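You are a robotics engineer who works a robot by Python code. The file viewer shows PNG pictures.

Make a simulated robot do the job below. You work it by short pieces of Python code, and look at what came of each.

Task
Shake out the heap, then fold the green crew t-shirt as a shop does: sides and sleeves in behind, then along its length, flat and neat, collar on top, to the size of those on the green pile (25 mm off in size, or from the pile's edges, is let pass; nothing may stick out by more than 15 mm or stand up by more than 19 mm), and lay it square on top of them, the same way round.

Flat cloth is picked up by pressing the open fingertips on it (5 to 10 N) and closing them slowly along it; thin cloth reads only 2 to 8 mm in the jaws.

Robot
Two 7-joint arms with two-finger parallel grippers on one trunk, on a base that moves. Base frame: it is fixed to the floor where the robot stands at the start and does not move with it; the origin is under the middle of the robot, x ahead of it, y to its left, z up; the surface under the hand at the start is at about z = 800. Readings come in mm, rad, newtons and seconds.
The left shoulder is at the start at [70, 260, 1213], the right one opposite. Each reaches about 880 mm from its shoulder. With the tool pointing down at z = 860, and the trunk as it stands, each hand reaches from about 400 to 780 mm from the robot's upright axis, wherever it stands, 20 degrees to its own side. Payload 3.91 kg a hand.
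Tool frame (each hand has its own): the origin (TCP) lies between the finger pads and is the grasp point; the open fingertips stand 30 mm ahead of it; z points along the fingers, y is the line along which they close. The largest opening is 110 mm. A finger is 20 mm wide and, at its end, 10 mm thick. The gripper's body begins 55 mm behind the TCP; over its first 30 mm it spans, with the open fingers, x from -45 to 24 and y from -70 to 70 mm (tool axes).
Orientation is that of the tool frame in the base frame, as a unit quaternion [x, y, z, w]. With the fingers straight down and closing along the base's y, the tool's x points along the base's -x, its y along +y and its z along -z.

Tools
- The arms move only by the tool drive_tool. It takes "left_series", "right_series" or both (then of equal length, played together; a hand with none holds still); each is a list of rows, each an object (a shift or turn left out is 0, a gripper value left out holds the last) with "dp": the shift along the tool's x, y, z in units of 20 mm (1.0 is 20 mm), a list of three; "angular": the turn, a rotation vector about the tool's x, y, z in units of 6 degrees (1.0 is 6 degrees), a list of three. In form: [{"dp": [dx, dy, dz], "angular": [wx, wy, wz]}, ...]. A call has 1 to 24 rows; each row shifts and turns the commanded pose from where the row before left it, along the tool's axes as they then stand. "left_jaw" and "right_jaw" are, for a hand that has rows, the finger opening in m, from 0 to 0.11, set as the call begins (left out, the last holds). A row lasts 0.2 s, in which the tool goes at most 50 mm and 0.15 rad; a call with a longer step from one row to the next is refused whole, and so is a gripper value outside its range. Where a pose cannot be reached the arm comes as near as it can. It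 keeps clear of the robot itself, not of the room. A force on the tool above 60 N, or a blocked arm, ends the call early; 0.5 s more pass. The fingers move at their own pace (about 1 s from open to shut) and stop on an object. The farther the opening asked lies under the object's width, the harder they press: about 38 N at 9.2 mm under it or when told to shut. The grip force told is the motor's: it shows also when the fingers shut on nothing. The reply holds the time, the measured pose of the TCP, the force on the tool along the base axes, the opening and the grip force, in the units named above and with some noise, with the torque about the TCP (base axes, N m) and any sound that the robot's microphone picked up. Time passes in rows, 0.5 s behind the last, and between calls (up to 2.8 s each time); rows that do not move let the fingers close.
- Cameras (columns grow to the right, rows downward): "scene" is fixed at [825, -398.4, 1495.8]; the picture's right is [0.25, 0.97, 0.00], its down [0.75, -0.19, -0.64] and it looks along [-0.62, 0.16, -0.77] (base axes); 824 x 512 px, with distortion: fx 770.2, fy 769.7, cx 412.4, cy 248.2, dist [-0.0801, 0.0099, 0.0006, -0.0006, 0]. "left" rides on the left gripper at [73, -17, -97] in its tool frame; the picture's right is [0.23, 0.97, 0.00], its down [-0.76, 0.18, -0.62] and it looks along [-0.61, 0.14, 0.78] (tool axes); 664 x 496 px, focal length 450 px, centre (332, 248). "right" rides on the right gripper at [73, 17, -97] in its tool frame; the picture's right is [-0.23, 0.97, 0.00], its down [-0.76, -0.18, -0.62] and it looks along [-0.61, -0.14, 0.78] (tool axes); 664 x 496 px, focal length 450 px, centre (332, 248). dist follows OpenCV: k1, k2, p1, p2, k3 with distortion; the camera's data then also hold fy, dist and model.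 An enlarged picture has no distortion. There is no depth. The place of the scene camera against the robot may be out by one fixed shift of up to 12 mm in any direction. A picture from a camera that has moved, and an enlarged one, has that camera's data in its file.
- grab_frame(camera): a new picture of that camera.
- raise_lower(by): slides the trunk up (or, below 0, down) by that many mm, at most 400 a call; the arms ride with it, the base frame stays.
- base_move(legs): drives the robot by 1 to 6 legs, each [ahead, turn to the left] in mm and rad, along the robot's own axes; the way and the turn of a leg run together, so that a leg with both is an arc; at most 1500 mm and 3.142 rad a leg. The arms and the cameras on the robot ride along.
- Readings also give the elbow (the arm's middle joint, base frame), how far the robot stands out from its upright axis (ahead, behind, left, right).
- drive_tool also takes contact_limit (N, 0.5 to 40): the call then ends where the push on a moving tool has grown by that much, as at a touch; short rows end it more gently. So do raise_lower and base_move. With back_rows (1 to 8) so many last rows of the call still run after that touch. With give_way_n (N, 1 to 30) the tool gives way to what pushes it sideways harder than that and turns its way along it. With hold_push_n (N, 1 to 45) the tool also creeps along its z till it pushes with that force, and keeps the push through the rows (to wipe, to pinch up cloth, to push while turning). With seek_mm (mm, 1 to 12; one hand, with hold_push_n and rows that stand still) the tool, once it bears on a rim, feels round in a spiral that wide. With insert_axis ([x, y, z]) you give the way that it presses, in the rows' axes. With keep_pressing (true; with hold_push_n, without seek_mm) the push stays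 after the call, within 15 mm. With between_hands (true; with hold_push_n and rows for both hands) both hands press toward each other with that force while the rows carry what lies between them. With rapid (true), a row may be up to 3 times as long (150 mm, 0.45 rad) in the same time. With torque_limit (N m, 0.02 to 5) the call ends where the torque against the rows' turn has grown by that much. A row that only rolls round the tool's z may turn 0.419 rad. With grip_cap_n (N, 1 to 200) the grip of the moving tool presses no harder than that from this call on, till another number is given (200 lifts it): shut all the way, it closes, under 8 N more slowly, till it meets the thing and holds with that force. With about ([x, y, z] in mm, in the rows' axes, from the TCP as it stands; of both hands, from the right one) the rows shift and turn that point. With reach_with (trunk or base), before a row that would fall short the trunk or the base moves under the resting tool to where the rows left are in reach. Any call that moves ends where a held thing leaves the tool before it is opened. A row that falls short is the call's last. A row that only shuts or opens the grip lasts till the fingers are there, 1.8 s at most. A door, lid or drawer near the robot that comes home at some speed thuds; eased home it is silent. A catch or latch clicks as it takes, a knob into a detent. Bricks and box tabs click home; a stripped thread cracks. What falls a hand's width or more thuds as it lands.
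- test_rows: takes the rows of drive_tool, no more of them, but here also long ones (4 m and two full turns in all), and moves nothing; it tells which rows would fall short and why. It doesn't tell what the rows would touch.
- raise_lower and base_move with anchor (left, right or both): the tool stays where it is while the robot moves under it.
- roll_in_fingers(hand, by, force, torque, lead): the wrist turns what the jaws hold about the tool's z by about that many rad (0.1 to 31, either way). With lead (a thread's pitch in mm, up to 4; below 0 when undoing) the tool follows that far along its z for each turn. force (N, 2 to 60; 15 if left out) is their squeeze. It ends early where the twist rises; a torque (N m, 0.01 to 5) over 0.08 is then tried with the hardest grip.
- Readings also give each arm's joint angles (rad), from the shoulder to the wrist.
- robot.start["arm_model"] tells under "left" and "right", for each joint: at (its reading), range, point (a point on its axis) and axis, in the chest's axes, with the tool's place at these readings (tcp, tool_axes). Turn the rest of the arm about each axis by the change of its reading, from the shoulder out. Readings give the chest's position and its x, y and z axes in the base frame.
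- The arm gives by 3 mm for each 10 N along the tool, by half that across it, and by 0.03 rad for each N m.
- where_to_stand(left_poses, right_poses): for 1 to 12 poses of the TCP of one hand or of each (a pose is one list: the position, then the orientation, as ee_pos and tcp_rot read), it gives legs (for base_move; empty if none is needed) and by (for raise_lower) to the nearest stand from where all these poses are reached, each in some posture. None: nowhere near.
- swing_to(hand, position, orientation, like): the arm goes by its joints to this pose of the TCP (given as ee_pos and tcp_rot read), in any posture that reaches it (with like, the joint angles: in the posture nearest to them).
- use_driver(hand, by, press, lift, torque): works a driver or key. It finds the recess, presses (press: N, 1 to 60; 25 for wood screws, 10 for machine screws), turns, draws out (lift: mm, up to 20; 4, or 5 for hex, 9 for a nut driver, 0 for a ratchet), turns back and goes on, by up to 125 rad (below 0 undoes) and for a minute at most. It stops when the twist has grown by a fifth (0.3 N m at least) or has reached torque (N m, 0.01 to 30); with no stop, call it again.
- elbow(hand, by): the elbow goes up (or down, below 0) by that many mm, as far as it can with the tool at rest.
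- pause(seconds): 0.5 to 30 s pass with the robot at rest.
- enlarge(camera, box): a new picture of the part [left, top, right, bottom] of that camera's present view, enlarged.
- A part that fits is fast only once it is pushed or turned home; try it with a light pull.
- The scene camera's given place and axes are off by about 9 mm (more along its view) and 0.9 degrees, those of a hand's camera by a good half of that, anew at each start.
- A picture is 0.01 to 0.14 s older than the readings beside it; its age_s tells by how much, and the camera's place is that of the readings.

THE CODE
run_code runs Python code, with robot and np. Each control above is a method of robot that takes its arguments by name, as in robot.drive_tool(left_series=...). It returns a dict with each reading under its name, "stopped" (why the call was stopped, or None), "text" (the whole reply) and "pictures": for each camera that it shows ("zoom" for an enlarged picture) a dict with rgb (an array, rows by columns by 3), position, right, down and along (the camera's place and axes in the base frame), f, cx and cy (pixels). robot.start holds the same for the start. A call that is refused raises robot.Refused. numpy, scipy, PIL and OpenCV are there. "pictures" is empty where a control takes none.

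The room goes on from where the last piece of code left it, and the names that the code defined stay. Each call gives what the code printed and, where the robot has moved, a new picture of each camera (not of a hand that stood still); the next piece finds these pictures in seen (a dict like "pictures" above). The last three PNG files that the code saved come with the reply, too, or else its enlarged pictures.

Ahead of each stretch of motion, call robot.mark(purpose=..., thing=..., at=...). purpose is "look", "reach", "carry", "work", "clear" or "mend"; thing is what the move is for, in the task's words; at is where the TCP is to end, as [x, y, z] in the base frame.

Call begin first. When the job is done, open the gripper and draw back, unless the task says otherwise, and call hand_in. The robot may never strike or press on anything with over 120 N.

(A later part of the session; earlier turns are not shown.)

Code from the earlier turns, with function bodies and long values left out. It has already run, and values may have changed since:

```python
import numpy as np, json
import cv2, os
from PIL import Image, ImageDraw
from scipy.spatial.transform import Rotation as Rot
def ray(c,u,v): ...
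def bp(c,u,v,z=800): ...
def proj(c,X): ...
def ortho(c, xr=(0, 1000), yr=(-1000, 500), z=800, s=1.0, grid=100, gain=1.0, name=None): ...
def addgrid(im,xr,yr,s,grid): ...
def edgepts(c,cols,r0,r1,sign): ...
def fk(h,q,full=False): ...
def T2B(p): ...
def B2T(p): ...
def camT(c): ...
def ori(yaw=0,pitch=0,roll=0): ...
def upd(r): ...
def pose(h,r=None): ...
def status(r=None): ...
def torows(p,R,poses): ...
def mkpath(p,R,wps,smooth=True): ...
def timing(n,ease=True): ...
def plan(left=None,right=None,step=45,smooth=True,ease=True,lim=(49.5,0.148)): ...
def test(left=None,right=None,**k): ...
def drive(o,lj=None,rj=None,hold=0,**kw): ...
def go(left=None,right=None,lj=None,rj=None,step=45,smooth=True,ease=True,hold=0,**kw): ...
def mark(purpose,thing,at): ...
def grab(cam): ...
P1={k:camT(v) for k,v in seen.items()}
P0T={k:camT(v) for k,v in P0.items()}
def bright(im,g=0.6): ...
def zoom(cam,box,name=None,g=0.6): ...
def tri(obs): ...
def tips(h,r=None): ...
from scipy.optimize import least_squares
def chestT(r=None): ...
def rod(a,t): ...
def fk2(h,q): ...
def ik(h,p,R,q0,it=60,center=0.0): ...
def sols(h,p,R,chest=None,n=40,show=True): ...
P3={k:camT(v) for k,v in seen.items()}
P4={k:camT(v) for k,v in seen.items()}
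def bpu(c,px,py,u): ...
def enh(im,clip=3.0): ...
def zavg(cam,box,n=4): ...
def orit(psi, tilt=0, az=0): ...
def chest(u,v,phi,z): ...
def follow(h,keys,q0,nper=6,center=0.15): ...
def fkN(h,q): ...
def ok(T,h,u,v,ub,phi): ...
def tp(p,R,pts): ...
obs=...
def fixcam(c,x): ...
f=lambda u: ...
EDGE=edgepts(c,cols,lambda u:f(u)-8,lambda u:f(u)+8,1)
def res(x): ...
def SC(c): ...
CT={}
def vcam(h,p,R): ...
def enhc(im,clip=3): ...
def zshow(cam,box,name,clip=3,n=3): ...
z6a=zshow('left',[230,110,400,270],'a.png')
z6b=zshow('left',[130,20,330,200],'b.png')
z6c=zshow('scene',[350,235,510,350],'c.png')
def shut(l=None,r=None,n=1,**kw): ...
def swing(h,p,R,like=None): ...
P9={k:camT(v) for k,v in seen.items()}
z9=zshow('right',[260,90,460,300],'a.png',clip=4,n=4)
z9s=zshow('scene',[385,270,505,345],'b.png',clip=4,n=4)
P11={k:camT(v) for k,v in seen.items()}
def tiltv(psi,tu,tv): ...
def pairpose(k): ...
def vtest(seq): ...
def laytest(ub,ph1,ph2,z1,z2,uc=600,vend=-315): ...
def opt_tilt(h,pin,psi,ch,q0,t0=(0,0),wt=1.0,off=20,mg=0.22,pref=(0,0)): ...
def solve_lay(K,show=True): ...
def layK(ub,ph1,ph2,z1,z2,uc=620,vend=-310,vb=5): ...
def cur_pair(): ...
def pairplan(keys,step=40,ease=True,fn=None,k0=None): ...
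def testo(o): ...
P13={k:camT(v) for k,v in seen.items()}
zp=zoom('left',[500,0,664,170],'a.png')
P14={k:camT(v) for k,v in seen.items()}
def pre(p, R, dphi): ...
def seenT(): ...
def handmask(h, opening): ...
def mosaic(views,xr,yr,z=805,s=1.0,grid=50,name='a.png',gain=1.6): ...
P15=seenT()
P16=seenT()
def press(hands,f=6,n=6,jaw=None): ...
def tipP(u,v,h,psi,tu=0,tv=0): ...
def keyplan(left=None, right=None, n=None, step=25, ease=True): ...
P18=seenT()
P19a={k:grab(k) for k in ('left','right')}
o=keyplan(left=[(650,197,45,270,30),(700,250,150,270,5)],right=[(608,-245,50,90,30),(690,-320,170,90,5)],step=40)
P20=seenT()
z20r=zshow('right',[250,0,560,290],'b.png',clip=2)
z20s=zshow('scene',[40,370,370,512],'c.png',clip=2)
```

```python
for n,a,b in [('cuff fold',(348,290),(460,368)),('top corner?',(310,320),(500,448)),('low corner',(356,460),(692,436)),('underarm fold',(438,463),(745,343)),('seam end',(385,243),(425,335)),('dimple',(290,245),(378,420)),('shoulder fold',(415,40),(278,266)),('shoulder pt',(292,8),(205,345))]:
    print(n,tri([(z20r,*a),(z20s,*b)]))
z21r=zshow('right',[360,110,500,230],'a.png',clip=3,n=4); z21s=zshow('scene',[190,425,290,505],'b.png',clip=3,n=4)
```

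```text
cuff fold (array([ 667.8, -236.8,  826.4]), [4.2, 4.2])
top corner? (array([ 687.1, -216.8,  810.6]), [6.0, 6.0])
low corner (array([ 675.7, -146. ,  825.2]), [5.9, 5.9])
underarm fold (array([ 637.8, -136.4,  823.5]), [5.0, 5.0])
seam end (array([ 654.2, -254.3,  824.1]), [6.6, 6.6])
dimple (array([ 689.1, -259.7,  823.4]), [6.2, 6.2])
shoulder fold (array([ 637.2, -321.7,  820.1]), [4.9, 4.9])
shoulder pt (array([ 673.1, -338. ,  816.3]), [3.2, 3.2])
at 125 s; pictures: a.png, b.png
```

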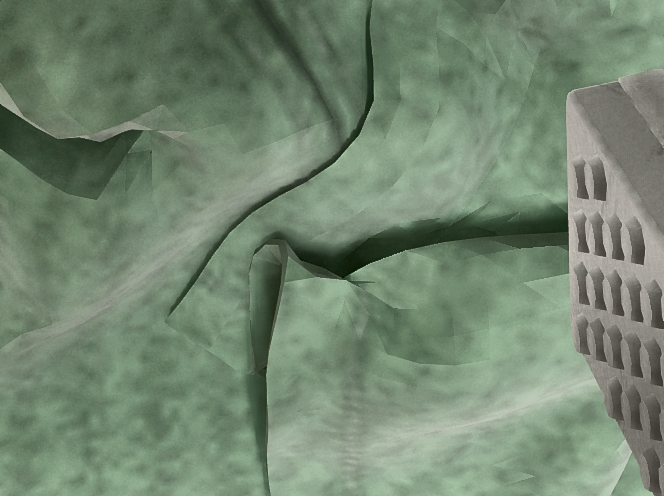

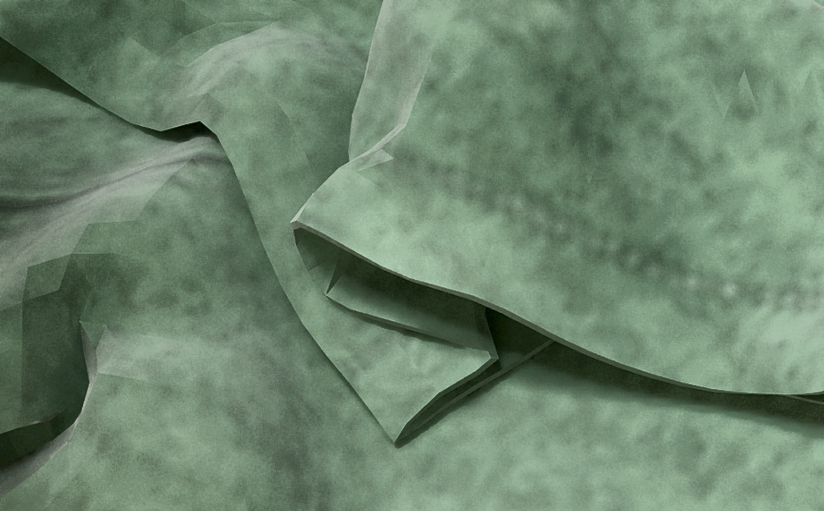

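```python
def lineedge(c,a,b,n=10,w=6):
    im=cv2.GaussianBlur(c['rgb'].astype(np.float32).mean(2),(0,0),0.8); a=np.array(a,float); b=np.array(b,float); d=(b-a)/np.linalg.norm(b-a); nn=np.array([-d[1],d[0]]); out=[]
    for t in np.linspace(0,1,n):
        p=a+(b-a)*t; s=np.arange(-w,w+.01,.25); X=(p[None]+s[:,None]*nn).astype(np.float32)
        v=cv2.remap(im,X[:,0][None],X[:,1][None],cv2.INTER_LINEAR)[0]; g=np.abs(v[4:]-v[:-4]); out.append(X[int(np.argmax(g))+2])
    return np.array(out)
def toolfix(c,h,x):
    # correction x (rotation, shift) given in the camera's own axes
    d=dict(c); M=np.stack([c['right'],c['down'],c['along']],1); M2=M@Rot.from_rotvec(x[:3]).as_matrix()
    d['right'],d['down'],d['along']=M2.T; d['position']=c['position']+M@x[3:6]; return d
ED=[('right',P0T['right'],'far',(175,337),(400,366)),('right',P4['right'],'far',(185,318),(570,257)),('right',P15['right'],'far',(118,10),(222,232)),('right',P16['right'],'far',(8,225),(135,385)),
    ('right',P20['right'],'far',(8,224),(92,324)),('right',P9['right'],'near',(485,358),(585,267)),('right',P18['right'],'far',(8,130),(190,385)),
    ('left',P0T['left'],'near',(510,112),(612,207)),('left',P0T['left'],'left',(440,348),(500,304)),('left',P15['left'],'far',(650,14),(500,312)),('left',P20['left'],'far',(658,251),(575,347)),
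    ('left',P14['left'],'near',(70,168),(170,168)),('left',P14['left'],'near',(390,169),(580,171)),('left',P11['left'],'left',(490,166),(655,241)),('left',P13['left'],'near',(380,146),(525,160)),('left',P13['left'],'left',(126,10),(127,110))]
ED=[(h,c,k,lineedge(c,a,b,6)) for h,c,k,a,b in ED]
FT={'right':[((10,55,30),(543,121)),((-10,55,30),(540,179)),((10,-55,30),(172,198)),((-10,-55,30),(195,244))],
    'left':[((10,-55,30),(159,119)),((-10,-55,30),(159,178)),((10,55,30),(509,195)),((-10,55,30),(483,240))]}
raw=lambda c:c
PTS=[[('right',z20r,*a),('s',z20s,*b)] for a,b in [((348,290),(460,368)),((310,320),(500,448)),((356,460),(692,436)),((438,463),(745,343))]]
PTS+=[[('right',P1['right'],243,211),('right',P3['right'],206,122),('right',P4['right'],244,54),('left',zp,492,108)],[('right',P1['right'],104,243),('right',P3['right'],50,164),('right',P4['right'],131,85),('left',zp,619,131)],
      [('left',z6a,636,70),('s',z6c,726,262)],[('left',z6a,220,328),('s',z6c,440,385)],[('left',z6b,113,362),('s',z6c,77,335)],[('right',z9,245,200),('s',z9s,205,378)]]
def res(x,ret=False):
    X={'right':x[0:6],'left':x[6:12]}; xs=x[12:18]; un,uf,vl,an,tw,ty,tz=x[18:25]; r=[]
    for h in X: r+=[X[h][:3]/np.radians(0.35),X[h][3:]/3]
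    r+=[xs[:3]/np.radians(0.15),xs[3:]/3,[tw/1.5,ty/1.0,tz/1.0]]
    F=lambda h,c: fixcam(c,xs) if h=='s' else toolfix(c,h,X[h])
    for h,c,k,e in ED:
        E=bp(F(h,c),e[:,0],e[:,1],801); u=E[:,0]+an*E[:,1]; v=E[:,1]-an*E[:,0]
        r.append({'far':u-uf,'near':u-un,'left':v-vl}[k]/4)
    E=bp(fixcam(SC(P0T['scene']),xs),EDGE[::3,0],EDGE[::3,1],801); r.append((E[:,0]+an*E[:,1]-un)/3)
    for c,Xp,uv in obs: r.append(((proj(fixcam(SC(c),xs),Xp)-np.array(uv))*770/c['f']).ravel()/1.5)
    for h in X:
        c=toolfix({**CT[h],'f':450.1,'cx':332.,'cy':248.},h,X[h])
        for p,uv in FT[h]: r.append((proj(c,np.array([np.sign(p[0])*(10+tw),np.sign(p[1])*(55+ty),30+tz]))-uv)/2)
    pr_=[]
    for ob in PTS:
        cs=[(F(h,c),u,v) for h,c,u,v in ob]; A=np.zeros((3,3)); b=np.zeros(3); L=[]
        for c,u,v in cs:
            d=ray(c,u,v)[0]; d/=np.linalg.norm(d); M=np.eye(3)-np.outer(d,d); A+=M; b+=M@c['position']; L.append((M,c['position']))
        Xp=np.linalg.solve(A,b); pr_.append((np.round(Xp),[round(float(np.linalg.norm(M@(Xp-p))),1) for M,p in L]))
        for M,p in L: r.append(M@(Xp-p)/1.5)
    if ret: return pr_
    return np.concatenate([np.ravel(a) for a in r])
x0=np.r_[np.zeros(18),267,1020,406,0,0,0,0]
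s=least_squares(res,x0,x_scale=np.r_[([.01]*3+[5]*3)*3,5,5,5,.01,1,1,1],loss='soft_l1'); XB=s.x
print(np.sum(res(x0)**2),np.sum(res(XB)**2))
for i,n in enumerate(('right','left','scene')): print(n,np.round(np.degrees(XB[6*i:6*i+3]),2),np.round(XB[6*i+3:6*i+6],1))
print(np.round(XB[18:],3))
for p in res(XB,True): print(p)
for h,c,k,e in ED:
    E=bp(toolfix(c,h,XB[0:6] if h=='right' else XB[6:12]),e[:,0],e[:,1],801); print(h,k,np.round(E[[0,-1],:2]).tolist())
```

```text
1385.5128130441972 48.435463066547044
right [-0.01 -0.24 -0.29] [-6.2 -1.9  6. ]
left [ 0.59  0.01 -0.32] [-2.2  1.9 -1.2]
scene [-0.02  0.07  0.04] [-0.5  0.2 -1.8]
[ 2.685290e+02  1.025737e+03  3.978850e+02  6.000000e-03 -4.250000e-01
  1.105000e+00 -9.300000e-01]
(array([ 672., -238.,  827.]), [0.5, 0.5])
(array([ 691., -218.,  812.]), [1.4, 1.4])
(array([ 680., -147.,  825.]), [1.0, 1.0])
(array([ 642., -138.,  823.]), [0.1, 0.1])
(array([ 575., -580.,  856.]), [0.5, 0.3, 2.4, 2.1])
(array([ 581., -725.,  859.]), [1.4, 0.8, 0.1, 2.2])
(array([438., -12., 818.]), [2.7, 2.7])
(array([510., -70., 858.]), [1.3, 1.3])
(array([ 507., -151.,  853.]), [0.4, 0.4])
(array([504., -90., 838.]), [0.7, 0.7])
right far [[1026.0, -373.0], [1027.0, -54.0]]
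right far [[1029.0, -874.0], [1026.0, -157.0]]
right far [[1028.0, -363.0], [1028.0, -138.0]]
right far [[1028.0, -230.0], [1027.0, -90.0]]
right far [[1028.0, -229.0], [1027.0, -95.0]]
right near [[268.0, 38.0], [269.0, -91.0]]
right far [[1025.0, -225.0], [1026.0, 140.0]]
left near [[265.0, 234.0], [265.0, 381.0]]
left left [[503.0, 400.0], [412.0, 399.0]]
left far [[1023.0, 373.0], [1025.0, 53.0]]
left far [[1024.0, 152.0], [1026.0, 20.0]]
left near [[269.0, 12.0], [270.0, -58.0]]
left near [[271.0, -266.0], [272.0, -548.0]]
left left [[619.0, 402.0], [321.0, 400.0]]
left near [[268.0, -104.0], [270.0, -539.0]]
left left [[433.0, 401.0], [280.0, 400.0]]
at 125 s; pictures: none, as the robot has not moved
```

```python
def FIX(cam,c):   # c: raw camera in table axes
    if cam=='scene': return fixcam(SC(c),XB[12:18])
    return toolfix(c,cam,XB[0:6] if cam=='right' else XB[6:12])
def seenT(): return {k:FIX(k,camT(v)) for k,v in seen.items() if k in ('scene','left','right')}
def grab(cam): return FIX(cam,camT(robot.grab_frame(camera=cam)['pictures'][cam]))
def zshow(cam,box,name,clip=2,n=3):
    z=zavg(cam,box,n); Image.fromarray(enhc(z['rgb'],clip)).save(name); return FIX(cam,z)
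z21rF=FIX('right',z21r); z21sF=fixcam(z21s,XB[12:18])
print('corner',tri([(z21rF,168,318),(z21sF,398,446)]),'fold',tri([(z21rF,280,240),(z21sF,293,222)]),'inner',tri([(z21rF,252,373),(z21sF,497,360)]))
o=keyplan(right=[(690,-250,90,150),(686,-218,38,180)],step=35)
if testo(o):
    mark('reach','cuff of the far sleeve',[686,-218,838]); drive(o,rj=32); status()
    z22=zshow('right',[230,60,470,260],'a.png')
```

```text
corner (array([ 692.6, -217.9,  811. ]), [1.4, 1.4]) fold (array([ 670.5, -238.8,  827.5]), [0.0, 0.0]) inner (array([ 679.4, -206.7,  815. ]), [1.3, 1.3])
13 rows: every row is in reach
t 127.7 stopped None
  left [696.5 250.4 981.6] z [ 0.09 -0.   -1.  ] y [ 1.   -0.    0.09] open 60.2 grip 0.0 F [ 0.5 -0.4 -0.1] q [ 1.81  0.55 -1.98  1.85 -1.21  0.03  1.25] elb [ 563.  447. 1318.]
  right [ 686.5 -217.9  868.6] z [-0. -0. -1.] y [-0. -1.  0.] open 31.6 grip 0.1 F [-0.3  0.1  0.5] q [ 1.66  0.46 -2.19  1.74 -1.   -0.01 -0.3 ] elb [ 601. -393. 1264.]
  base [171.8   1.4] 1.4 chest z 1250.0
at 128 s; pictures: scene, right, a.png
```

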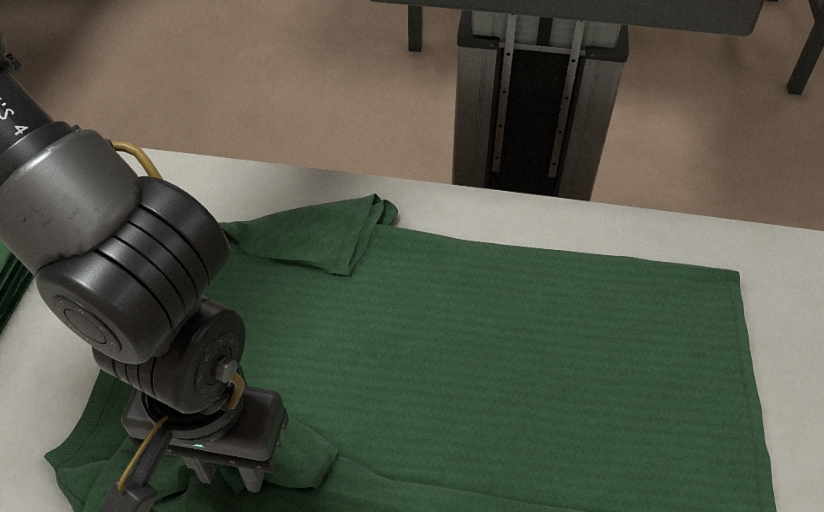

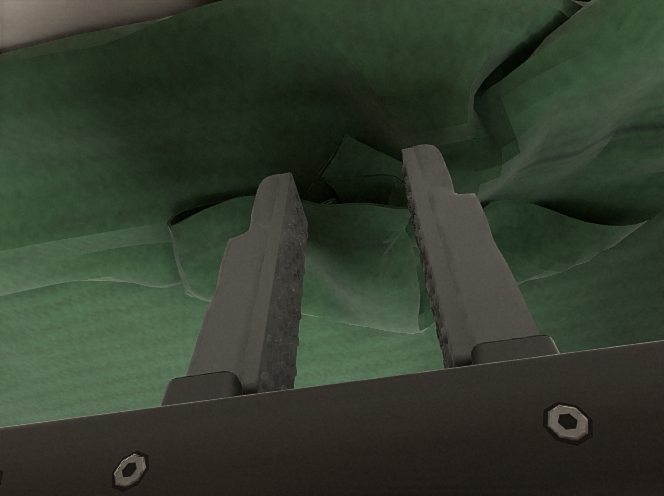

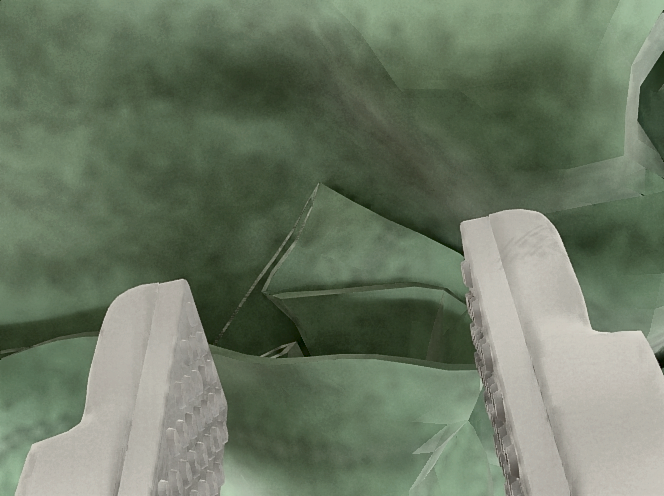

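```python
print('corner',tri([(z22,320,185),(z21rF,168,318),(z21sF,398,446)]),'inner',tri([(z22,265,292),(z21rF,252,373),(z21sF,497,360)]))
o=keyplan(right=[(669,-229,32,180),(667,-229,14,180)],step=15); drive(o)
P23=grab('right'); Image.fromarray(enhc(P23['rgb'],2)).save('a.png')
shut(r=0); status()
```

```text
corner (array([ 692.4, -217.4,  811.2]), [1.0, 1.1, 1.8]) inner (array([ 679.3, -206.3,  815.2]), [0.8, 1.2, 1.6])
t 134.5 stopped None
  left [696.5 250.4 981.6] z [ 0.09 -0.   -1.  ] y [ 1.   -0.    0.09] open 60.2 grip 0.1 F [ 0.2 -0.2  0.2] q [ 1.81  0.55 -1.98  1.85 -1.22  0.04  1.25] elb [ 563.  447. 1318.]
  right [ 666.9 -229.7  846.6] z [ 0.  0. -1.] y [-0. -1. -0.] open 3.2 grip 7.1 F [0.  0.  0.7] q [ 1.59  0.52 -2.14  1.78 -1.02 -0.1  -0.32] elb [ 592. -415. 1238.]
  base [171.8   1.4] 1.4 chest z 1249.0
at 135 s; pictures: scene, right, a.png
```

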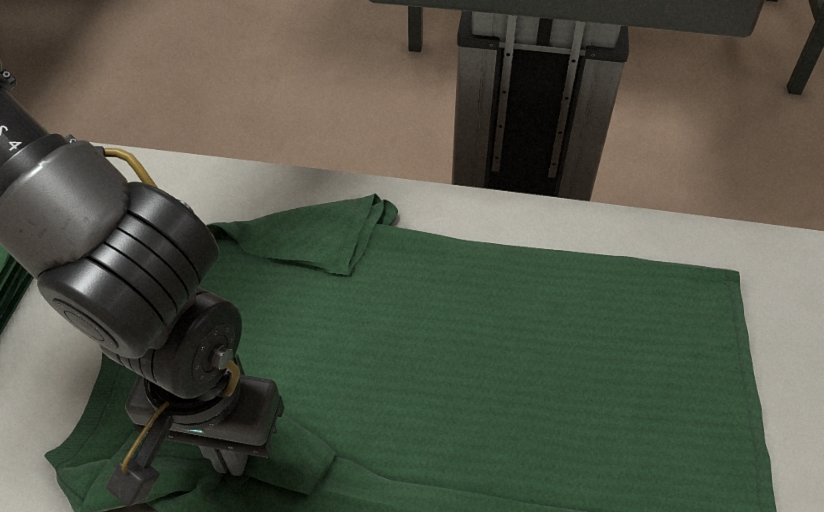

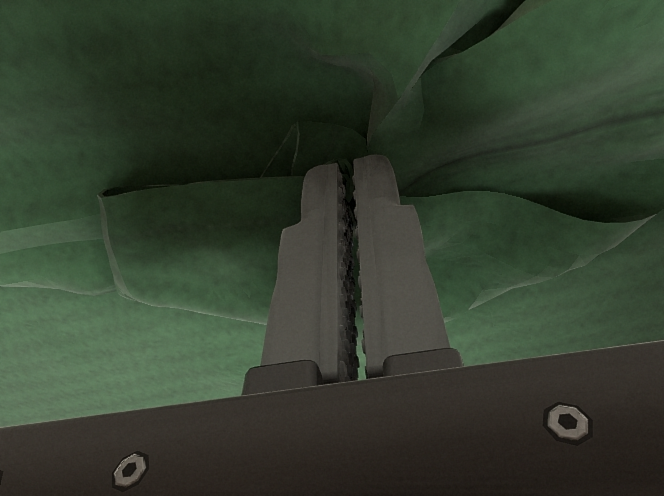

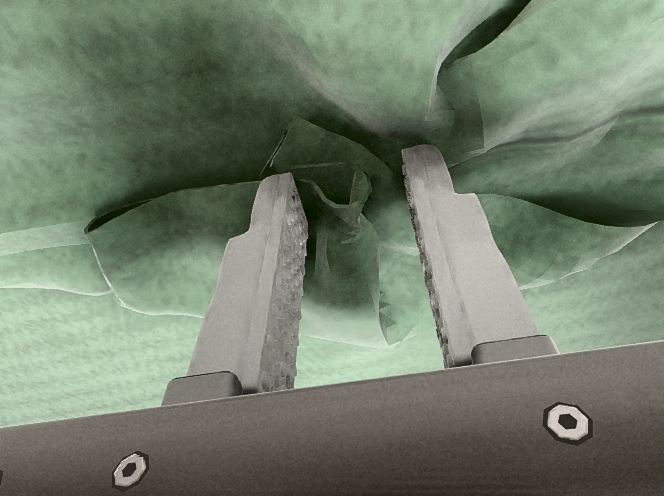

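```python
mark('work','draw the far sleeve flat across the back',[515,-215,850])
o=keyplan(right=[(655,-228,50,180,5),(635,-226,75,180,10)],step=20); drive(o); status()
z24=zshow('scene',[40,360,370,512],'a.png')
```

```text
t 135.8 stopped None
  left [696.4 250.1 981.7] z [ 0.09 -0.   -1.  ] y [ 1.   -0.    0.09] open 60.2 grip 0.0 F [ 0.3 -0.3  0.1] q [ 1.81  0.55 -1.98  1.85 -1.22  0.04  1.25] elb [ 563.  447. 1318.]
  right [ 630.  -226.   906.6] z [ 0.17  0.   -0.98] y [-0. -1. -0.] open 3.2 grip 6.6 F [0.4 0.2 0. ] q [ 1.7   0.59 -2.11  2.14 -1.1  -0.33 -0.06] elb [ 581. -435. 1275.]
  base [171.8   1.4] 1.4 chest z 1248.9
at 136 s; pictures: scene, right, a.png
```

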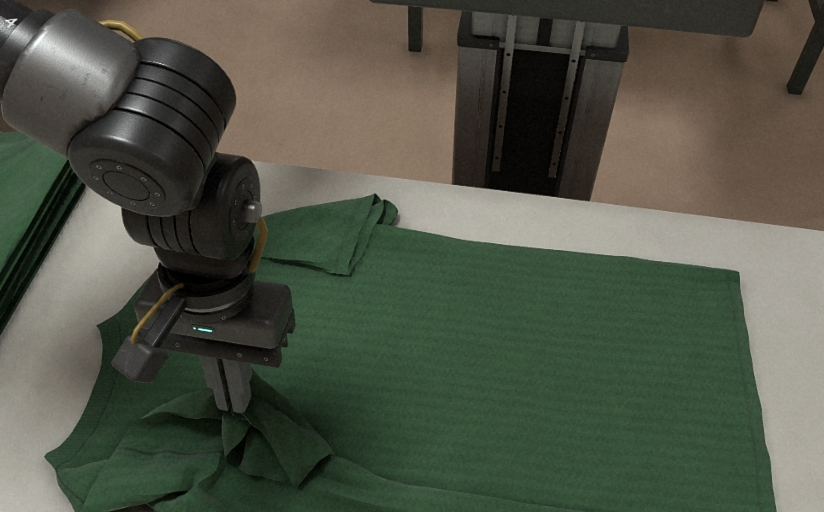

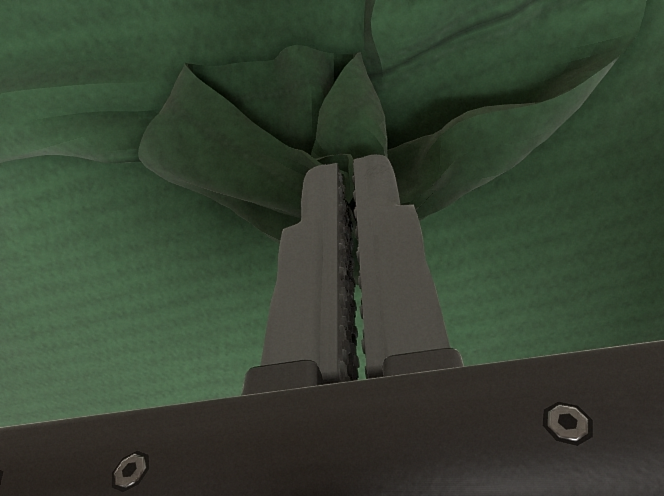

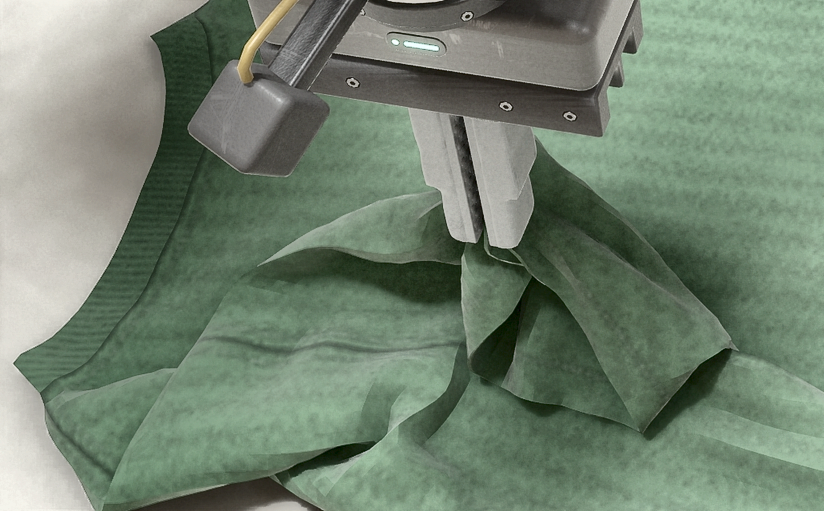

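```python
o=keyplan(right=[(595,-222,85,180,20),(555,-216,60,180,30),(532,-213,20,180,35)],step=22)
if testo(o): drive(o); status()
z25=zshow('scene',[40,300,400,512],'a.png')
```

```text
7 rows: right hand would fall short: row 4, 5, 6 (row 4: joint 3, 4 at its end (1 is at the shoulder); short by 7.0 mm and 0.017 rad; another posture of the arm reaches the last pose; with reach_with the robot looks for a place from which the rows are in reach)
at 136 s; pictures: scene, a.png
```

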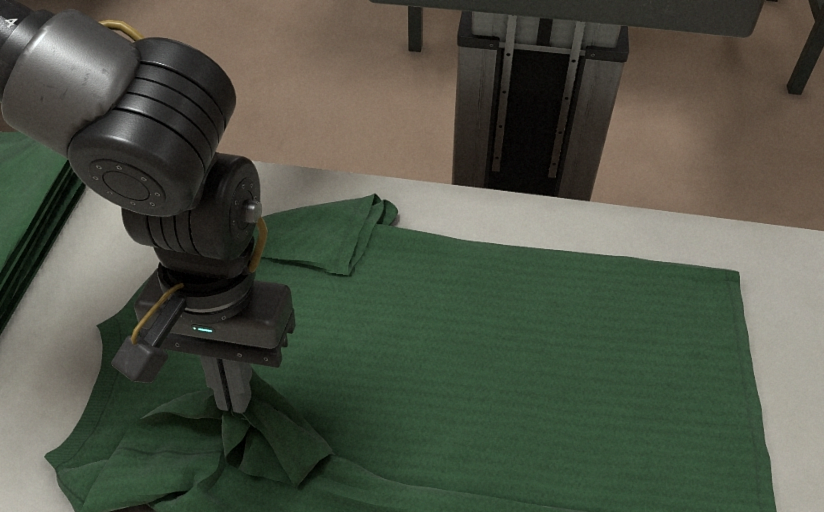

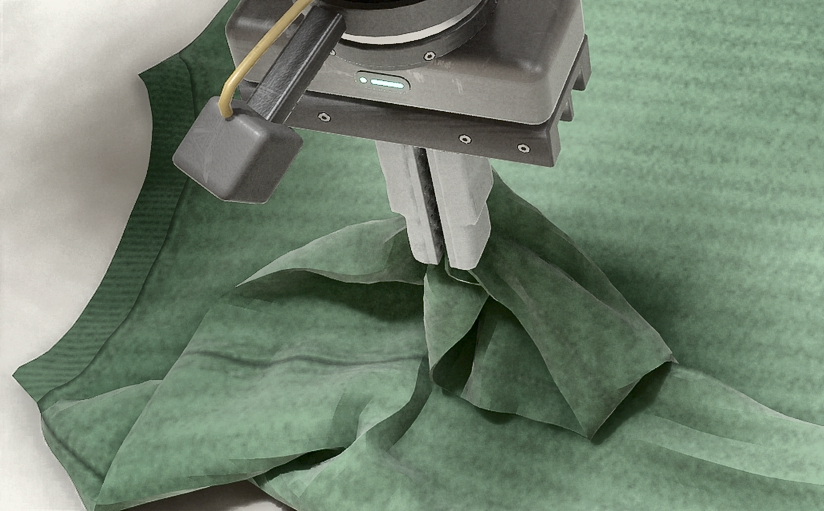

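```python
upd(robot.raise_lower(by=140,anchor='both'))
o=keyplan(right=[(595,-222,85,180,20),(555,-216,60,180,30),(532,-213,20,180,35)],step=22)
if testo(o): drive(o)
status()
z25=zshow('scene',[40,280,400,512],'a.png')
```

```text
7 rows: right hand would fall short: row 6, 7 (row 6: joint 3 at its end (1 is at the shoulder); short by 8.0 mm and 0.017 rad; another posture of the arm reaches the last pose; with reach_with the robot looks for a place from which the rows are in reach)
t 138.7 stopped None
  left [697.1 250.2 981.1] z [ 0.09 -0.   -1.  ] y [ 1.   -0.    0.09] open 60.2 grip 0.0 F [ 0.  -0.3 -0.2] q [ 1.54  0.5  -2.08  1.67 -1.01 -0.16  1.13] elb [ 578.  431. 1364.]
  right [ 630.1 -226.1  906.1] z [ 0.17  0.   -0.98] y [-0. -1. -0.] open 3.2 grip 6.6 F [0.1 0.3 0.1] q [ 1.4   0.53 -2.2   1.85 -0.85 -0.49 -0.32] elb [ 582. -418. 1312.]
  base [171.8   1.4] 1.4 chest z 1388.0
at 139 s; pictures: scene, a.png
```

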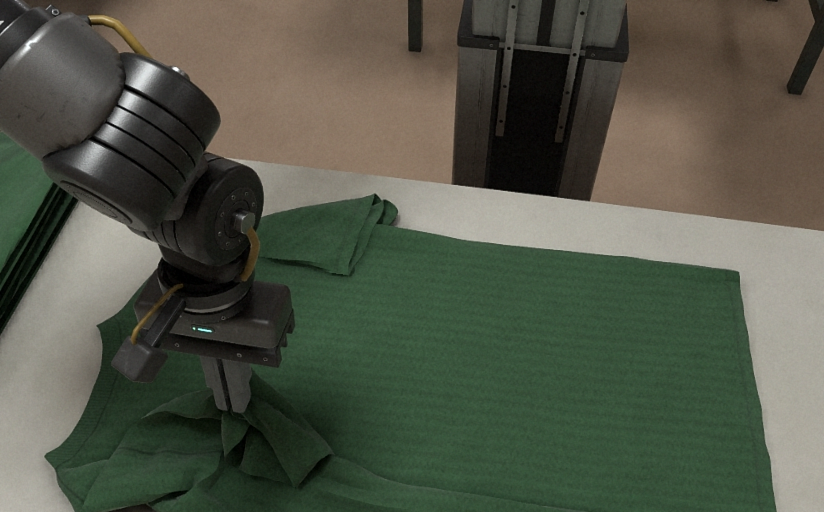

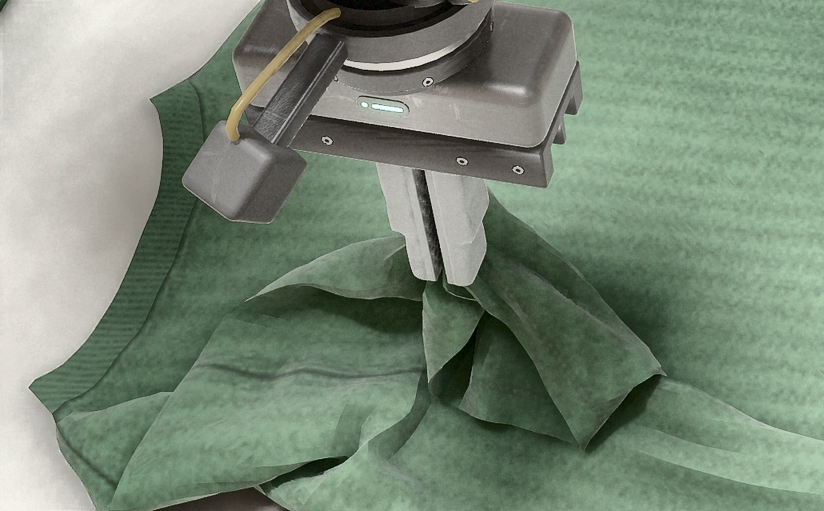

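```python
for t_ in (25,18,10):
    o=keyplan(right=[(595,-222,85,180,t_*0.6),(555,-216,60,180,t_*0.9),(532,-213,20,180,t_)],step=22)
    if testo(o): drive(o); break
status()
z25=zshow('scene',[40,280,400,512],'a.png')
```

```text
7 rows: every row is in reach
t 140.7 stopped None
  left [696.7 250.3 981.8] z [ 0.09 -0.   -1.  ] y [ 1.   -0.    0.09] open 60.2 grip 0.0 F [ 0.2 -0.4 -0.2] q [ 1.54  0.5  -2.08  1.67 -1.01 -0.16  1.13] elb [ 578.  431. 1365.]
  right [ 519.  -213.8  849.6] z [ 0.42 -0.   -0.91] y [-0. -1.  0.] open 3.2 grip 6.2 F [0.4 0.6 1. ] q [ 1.03  0.59 -2.21  2.03 -0.53 -1.2  -0.52] elb [ 525. -438. 1206.]
  base [171.8   1.4] 1.4 chest z 1389.9
at 141 s; pictures: scene, right, a.png
```

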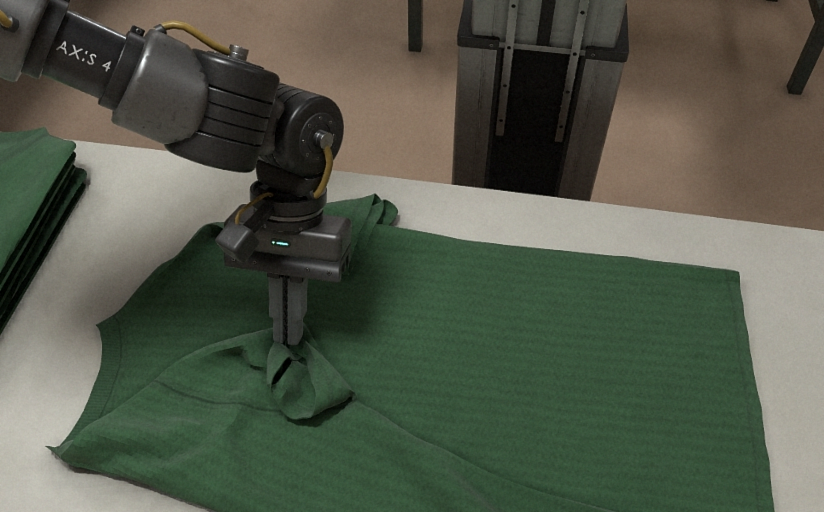

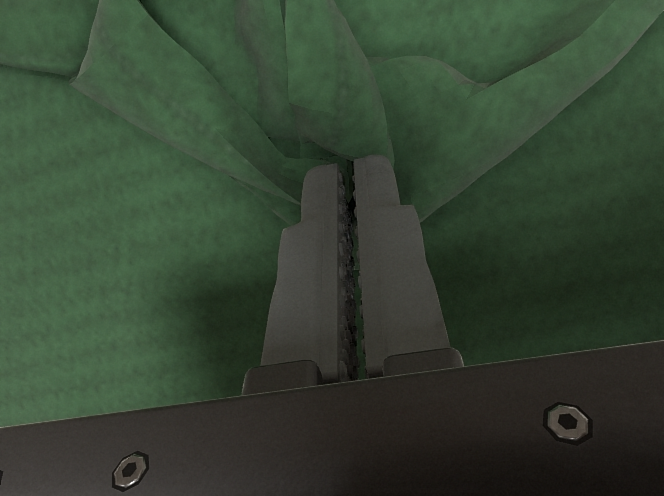

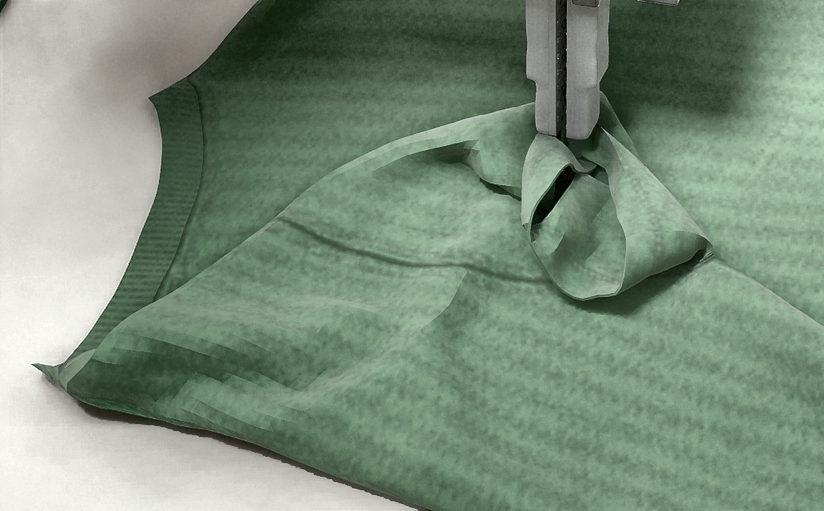

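```python
mark('mend','far sleeve and its fold line',[600,-215,930])
shut(r=22)
o=keyplan(right=[(520,-213,45,180,20),(560,-205,90,180,5),(600,-200,100,180,0)],step=30)
if testo(o): drive(o,rj=40)
status(); P26=seenT() if False else None
z26s=zshow('scene',[210,310,390,440],'a.png'); z26r=zshow('right',[200,20,520,300],'b.png')
```

```text
6 rows: every row is in reach
t 147.9 stopped None
  left [696.7 250.3 981.7] z [ 0.09 -0.   -1.  ] y [ 1.   -0.    0.09] open 60.2 grip 0.1 F [ 0.5 -0.3  0. ] q [ 1.54  0.5  -2.08  1.67 -1.01 -0.16  1.13] elb [ 578.  431. 1365.]
  right [ 599.8 -199.2  932.5] z [-0.  0. -1.] y [ 0. -1. -0.] open 40.2 grip 0.1 F [-0.  -0.2  0.4] q [ 1.25  0.55 -1.83  1.86 -1.24 -0.38 -0.26] elb [ 571. -419. 1277.]
  base [171.8   1.4] 1.4 chest z 1389.9
at 148 s; pictures: scene, right, a.png, b.png
```

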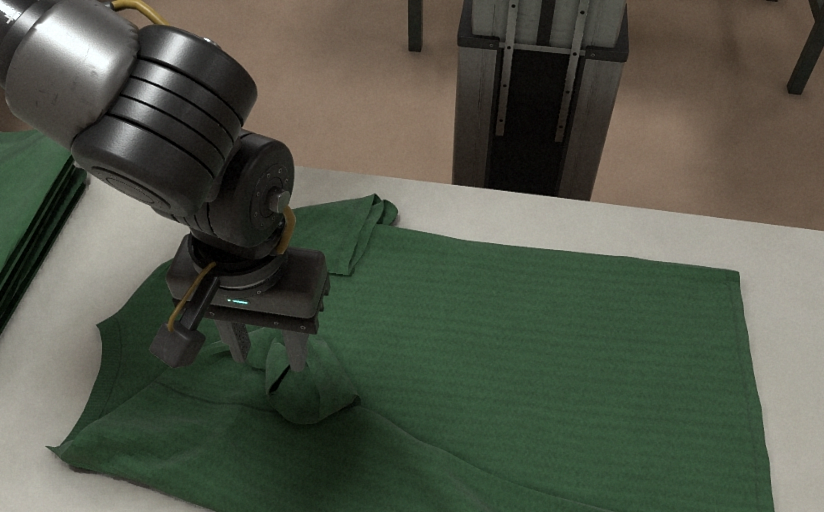

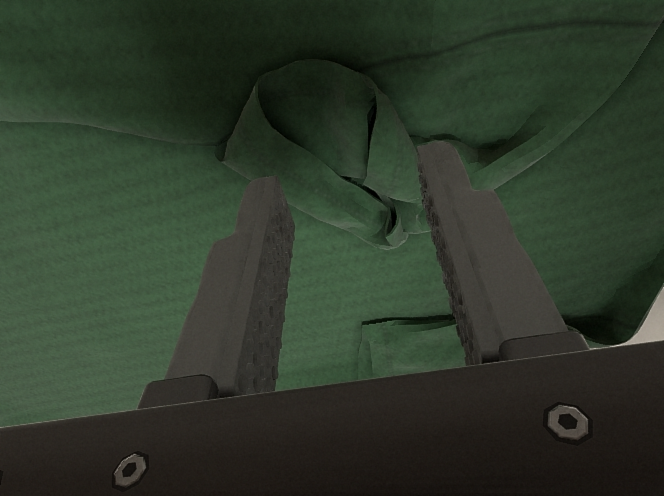

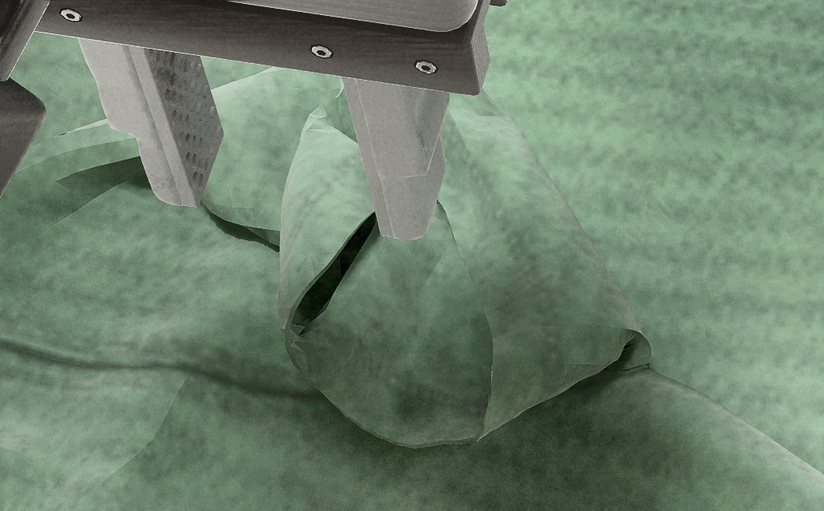

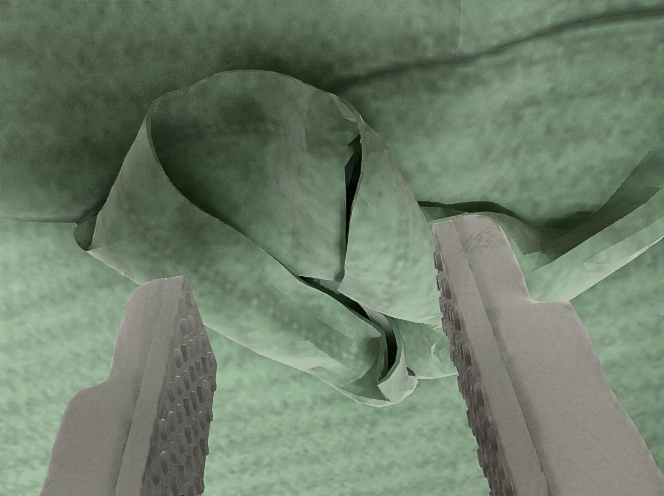

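```python
print('top corner',tri([(z26r,360,125),(z26s,283,330)]),'low corner',tri([(z26r,152,100),(z26s,478,440)]),'front mid',tri([(z26r,255,70),(z26s,405,447)]))
print('top line',tri([(z26r,440,318),(z26s,312,115)]),'seam',tri([(z26r,335,88),(z26s,322,392)]))
z27r=zshow('right',[320,50,440,180],'a.png',clip=3,n=4); z27s=zshow('scene',[250,355,320,425],'b.png',clip=3,n=4)
_=mosaic([(grab('scene'),None,0),(grab('left'),'left',60)],(280,800),(-460,300),z=808,s=1.3,name='c.png')
```

```text
top corner (array([ 608.4, -210.9,  847.1]), [0.5, 0.5]) low corner (array([ 618.2, -162.9,  826.4]), [0.7, 0.7]) front mid (array([ 611.8, -186.1,  800.6]), [0.0, 0.0])
top line (array([ 545.8, -224. ,  837.6]), [1.2, 1.2]) seam (array([ 607.1, -206.5,  814.3]), [0.4, 0.4])
at 148 s; pictures: a.png, b.png, c.png
```

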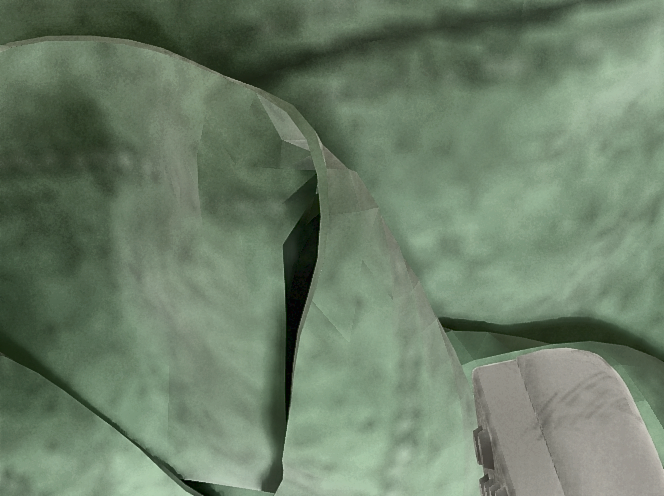

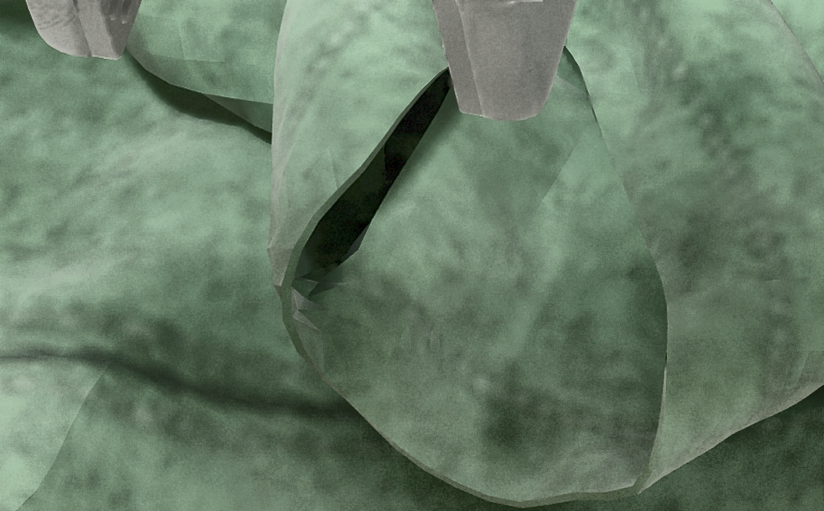

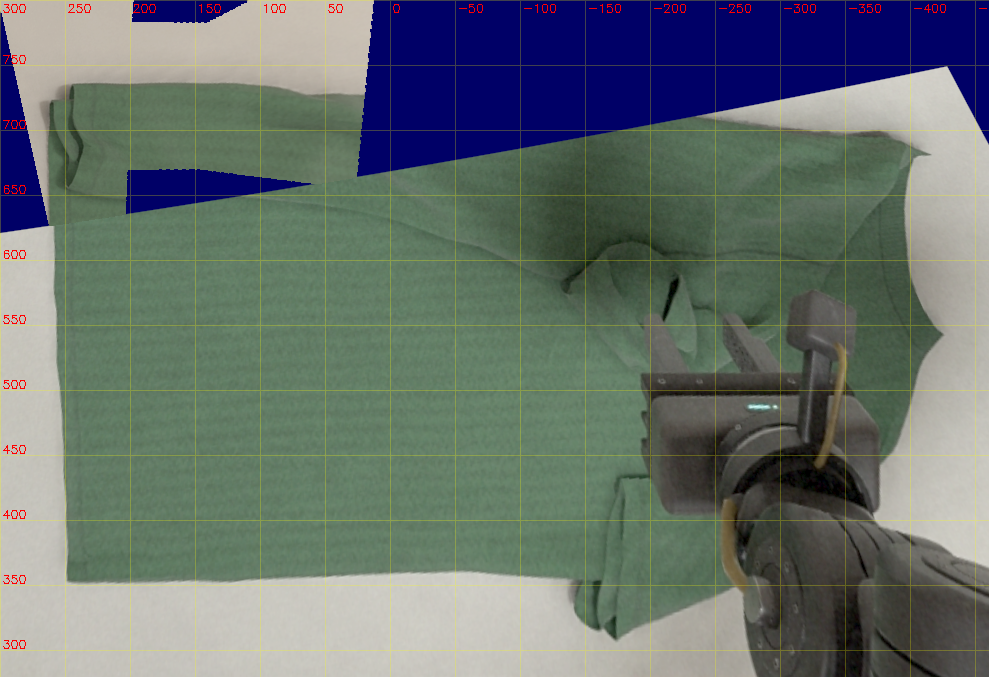

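```python
o=keyplan(right=[(594,-211,56,185,0)],step=20); drive(o,rj=30)
z28r=zshow('right',[290,70,450,250],'a.png',clip=3,n=4); print(np.round(proj(z28r,[bp(z27r,320,180,z) for z in (815,825,835,845)])), [np.round(bp(z27r,320,180,z)) for z in (815,825,835,845)])
```

```text
[[276. 174.]
 [274. 180.]
 [272. 187.]
 [269. 194.]] [array([ 593., -211.,  815.]), array([ 597., -211.,  825.]), array([ 601., -211.,  835.]), array([ 604., -211.,  845.])]
at 149 s; pictures: scene, right, a.png
```

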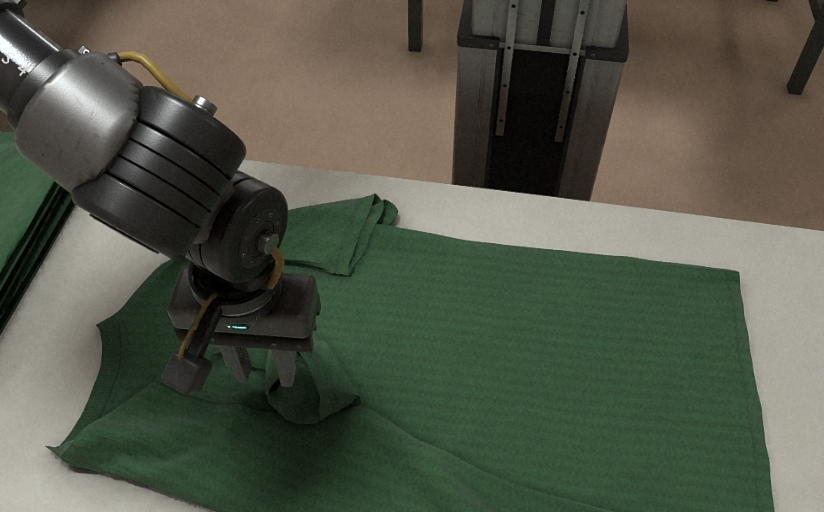

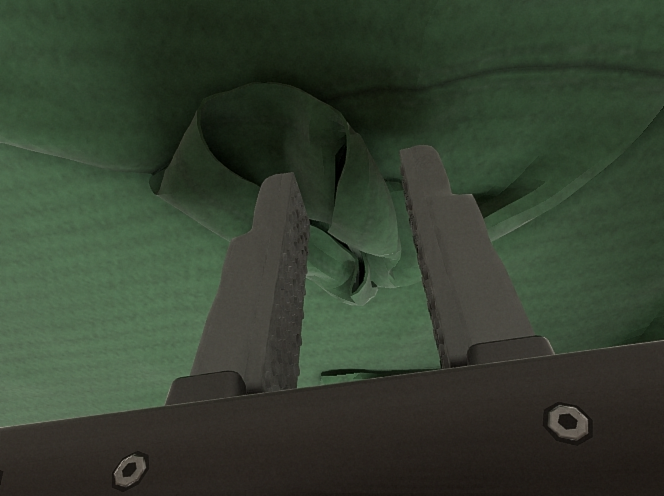

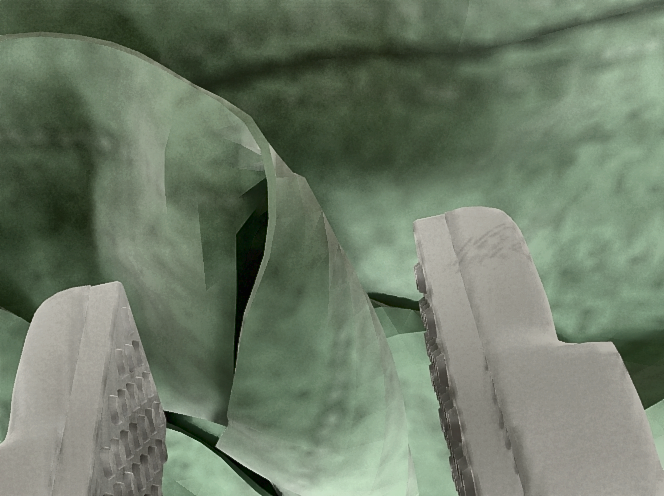

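```python
for a,b in [((357,172),(305,177)),((378,208),(322,212)),((283,245),(236,235)),((258,93),(205,97))]: print(tri([(z27r,*a),(z28r,*b)]))
print(tri([(z26r,152,100),(grab('right'),202,100)]), tri([(z27r,378,208),(z28r,322,212),(z27s,268,247)]))
o=keyplan(right=[(593,-212,16,185,0)],step=15); drive(o)
z29r=zshow('right',[250,80,470,280],'a.png',clip=3,n=2); status()
```

```text
(array([ 597.8, -215.1,  827.5]), [0.1, 0.1])
(array([ 595. , -216.7,  832.2]), [0.0, 0.0])
(array([ 592.5, -205.3,  830.9]), [0.1, 0.1])
(array([ 612.8, -205.2,  836.7]), [1.1, 1.1])
(array([ 618. , -163. ,  828.1]), [0.0, 0.0]) (array([ 598.1, -216.7,  838.1]), [0.7, 0.2, 0.9])
t 149.9 stopped None
  left [696.9 250.4 981.6] z [ 0.09 -0.   -1.  ] y [ 1.   -0.    0.09] open 60.2 grip 0.1 F [ 0.6 -0.4  0. ] q [ 1.54  0.5  -2.08  1.67 -1.01 -0.16  1.13] elb [ 578.  431. 1365.]
  right [ 593.2 -211.4  848.2] z [ 0.  0. -1.] y [ 0.09 -1.   -0.  ] open 30.4 grip 0.1 F [-0.1  0.3  0.4] q [ 1.1   0.53 -1.88  1.66 -1.04 -0.45 -0.57] elb [ 551. -416. 1227.]
  base [171.8   1.4] 1.4 chest z 1389.9
at 150 s; pictures: scene, right, a.png
```

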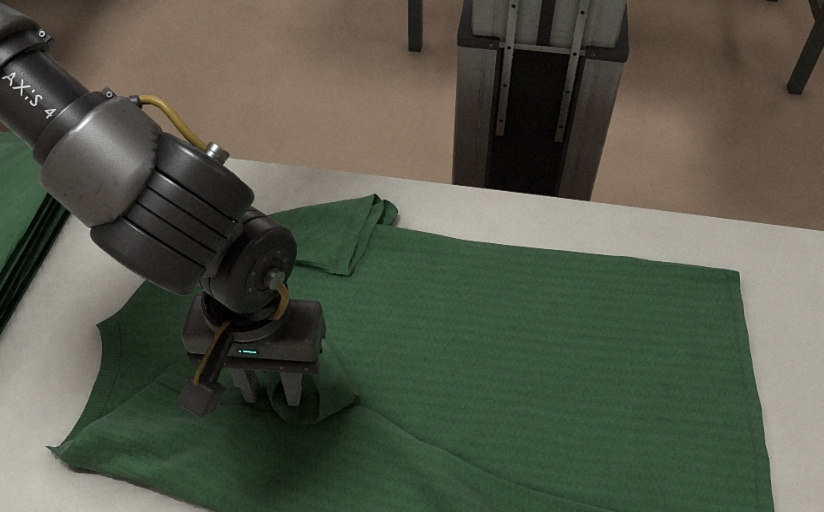

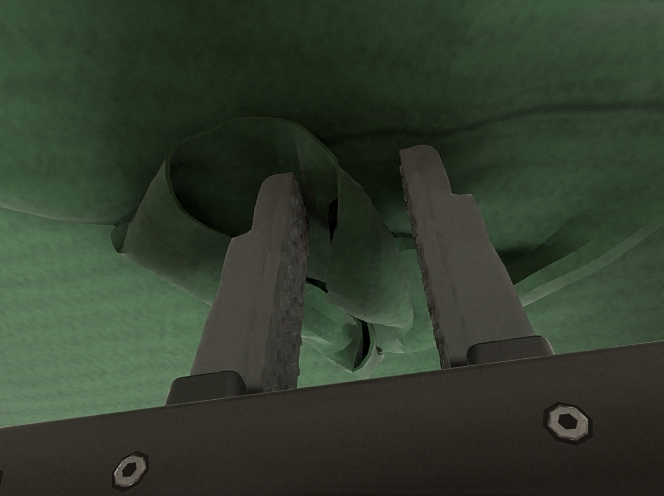

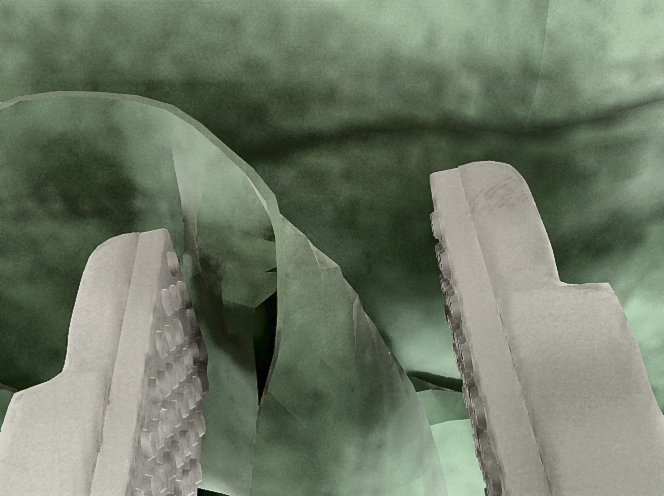

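```python
r=shut(r=0,n=3); print(r['right_opening'],r['right_finger_force'])
o=keyplan(right=[(600,-218,80,185,0),(650,-235,180,185,0),(725,-250,255,185,0),(800,-252,225,185,0),(830,-252,180,185,0)],step=35)
if r['right_opening']>0.8 and testo(o):
    mark('mend','far sleeve and its fold line',[830,-252,1010]); drive(o)
status()
```

```text
2.2 38.3
14 rows: every row is in reach
t 154.4 stopped None
  left [696.9 250.4 981.6] z [ 0.09 -0.   -1.  ] y [ 1.   -0.    0.09] open 60.2 grip 0.0 F [ 0.3 -0.3  0.2] q [ 1.54  0.5  -2.08  1.67 -1.01 -0.16  1.13] elb [ 578.  429. 1365.]
  right [ 830.  -251.6 1011.8] z [-0. -0. -1.] y [ 0.09 -1.    0.  ] open 2.2 grip 38.1 F [-0.2  0.1 -0.1] q [ 1.54  0.28 -2.09  0.91 -1.12  0.29 -0.94] elb [ 620. -328. 1365.]
  base [171.8   1.4] 1.4 chest z 1392.1
at 155 s; pictures: scene, right
```

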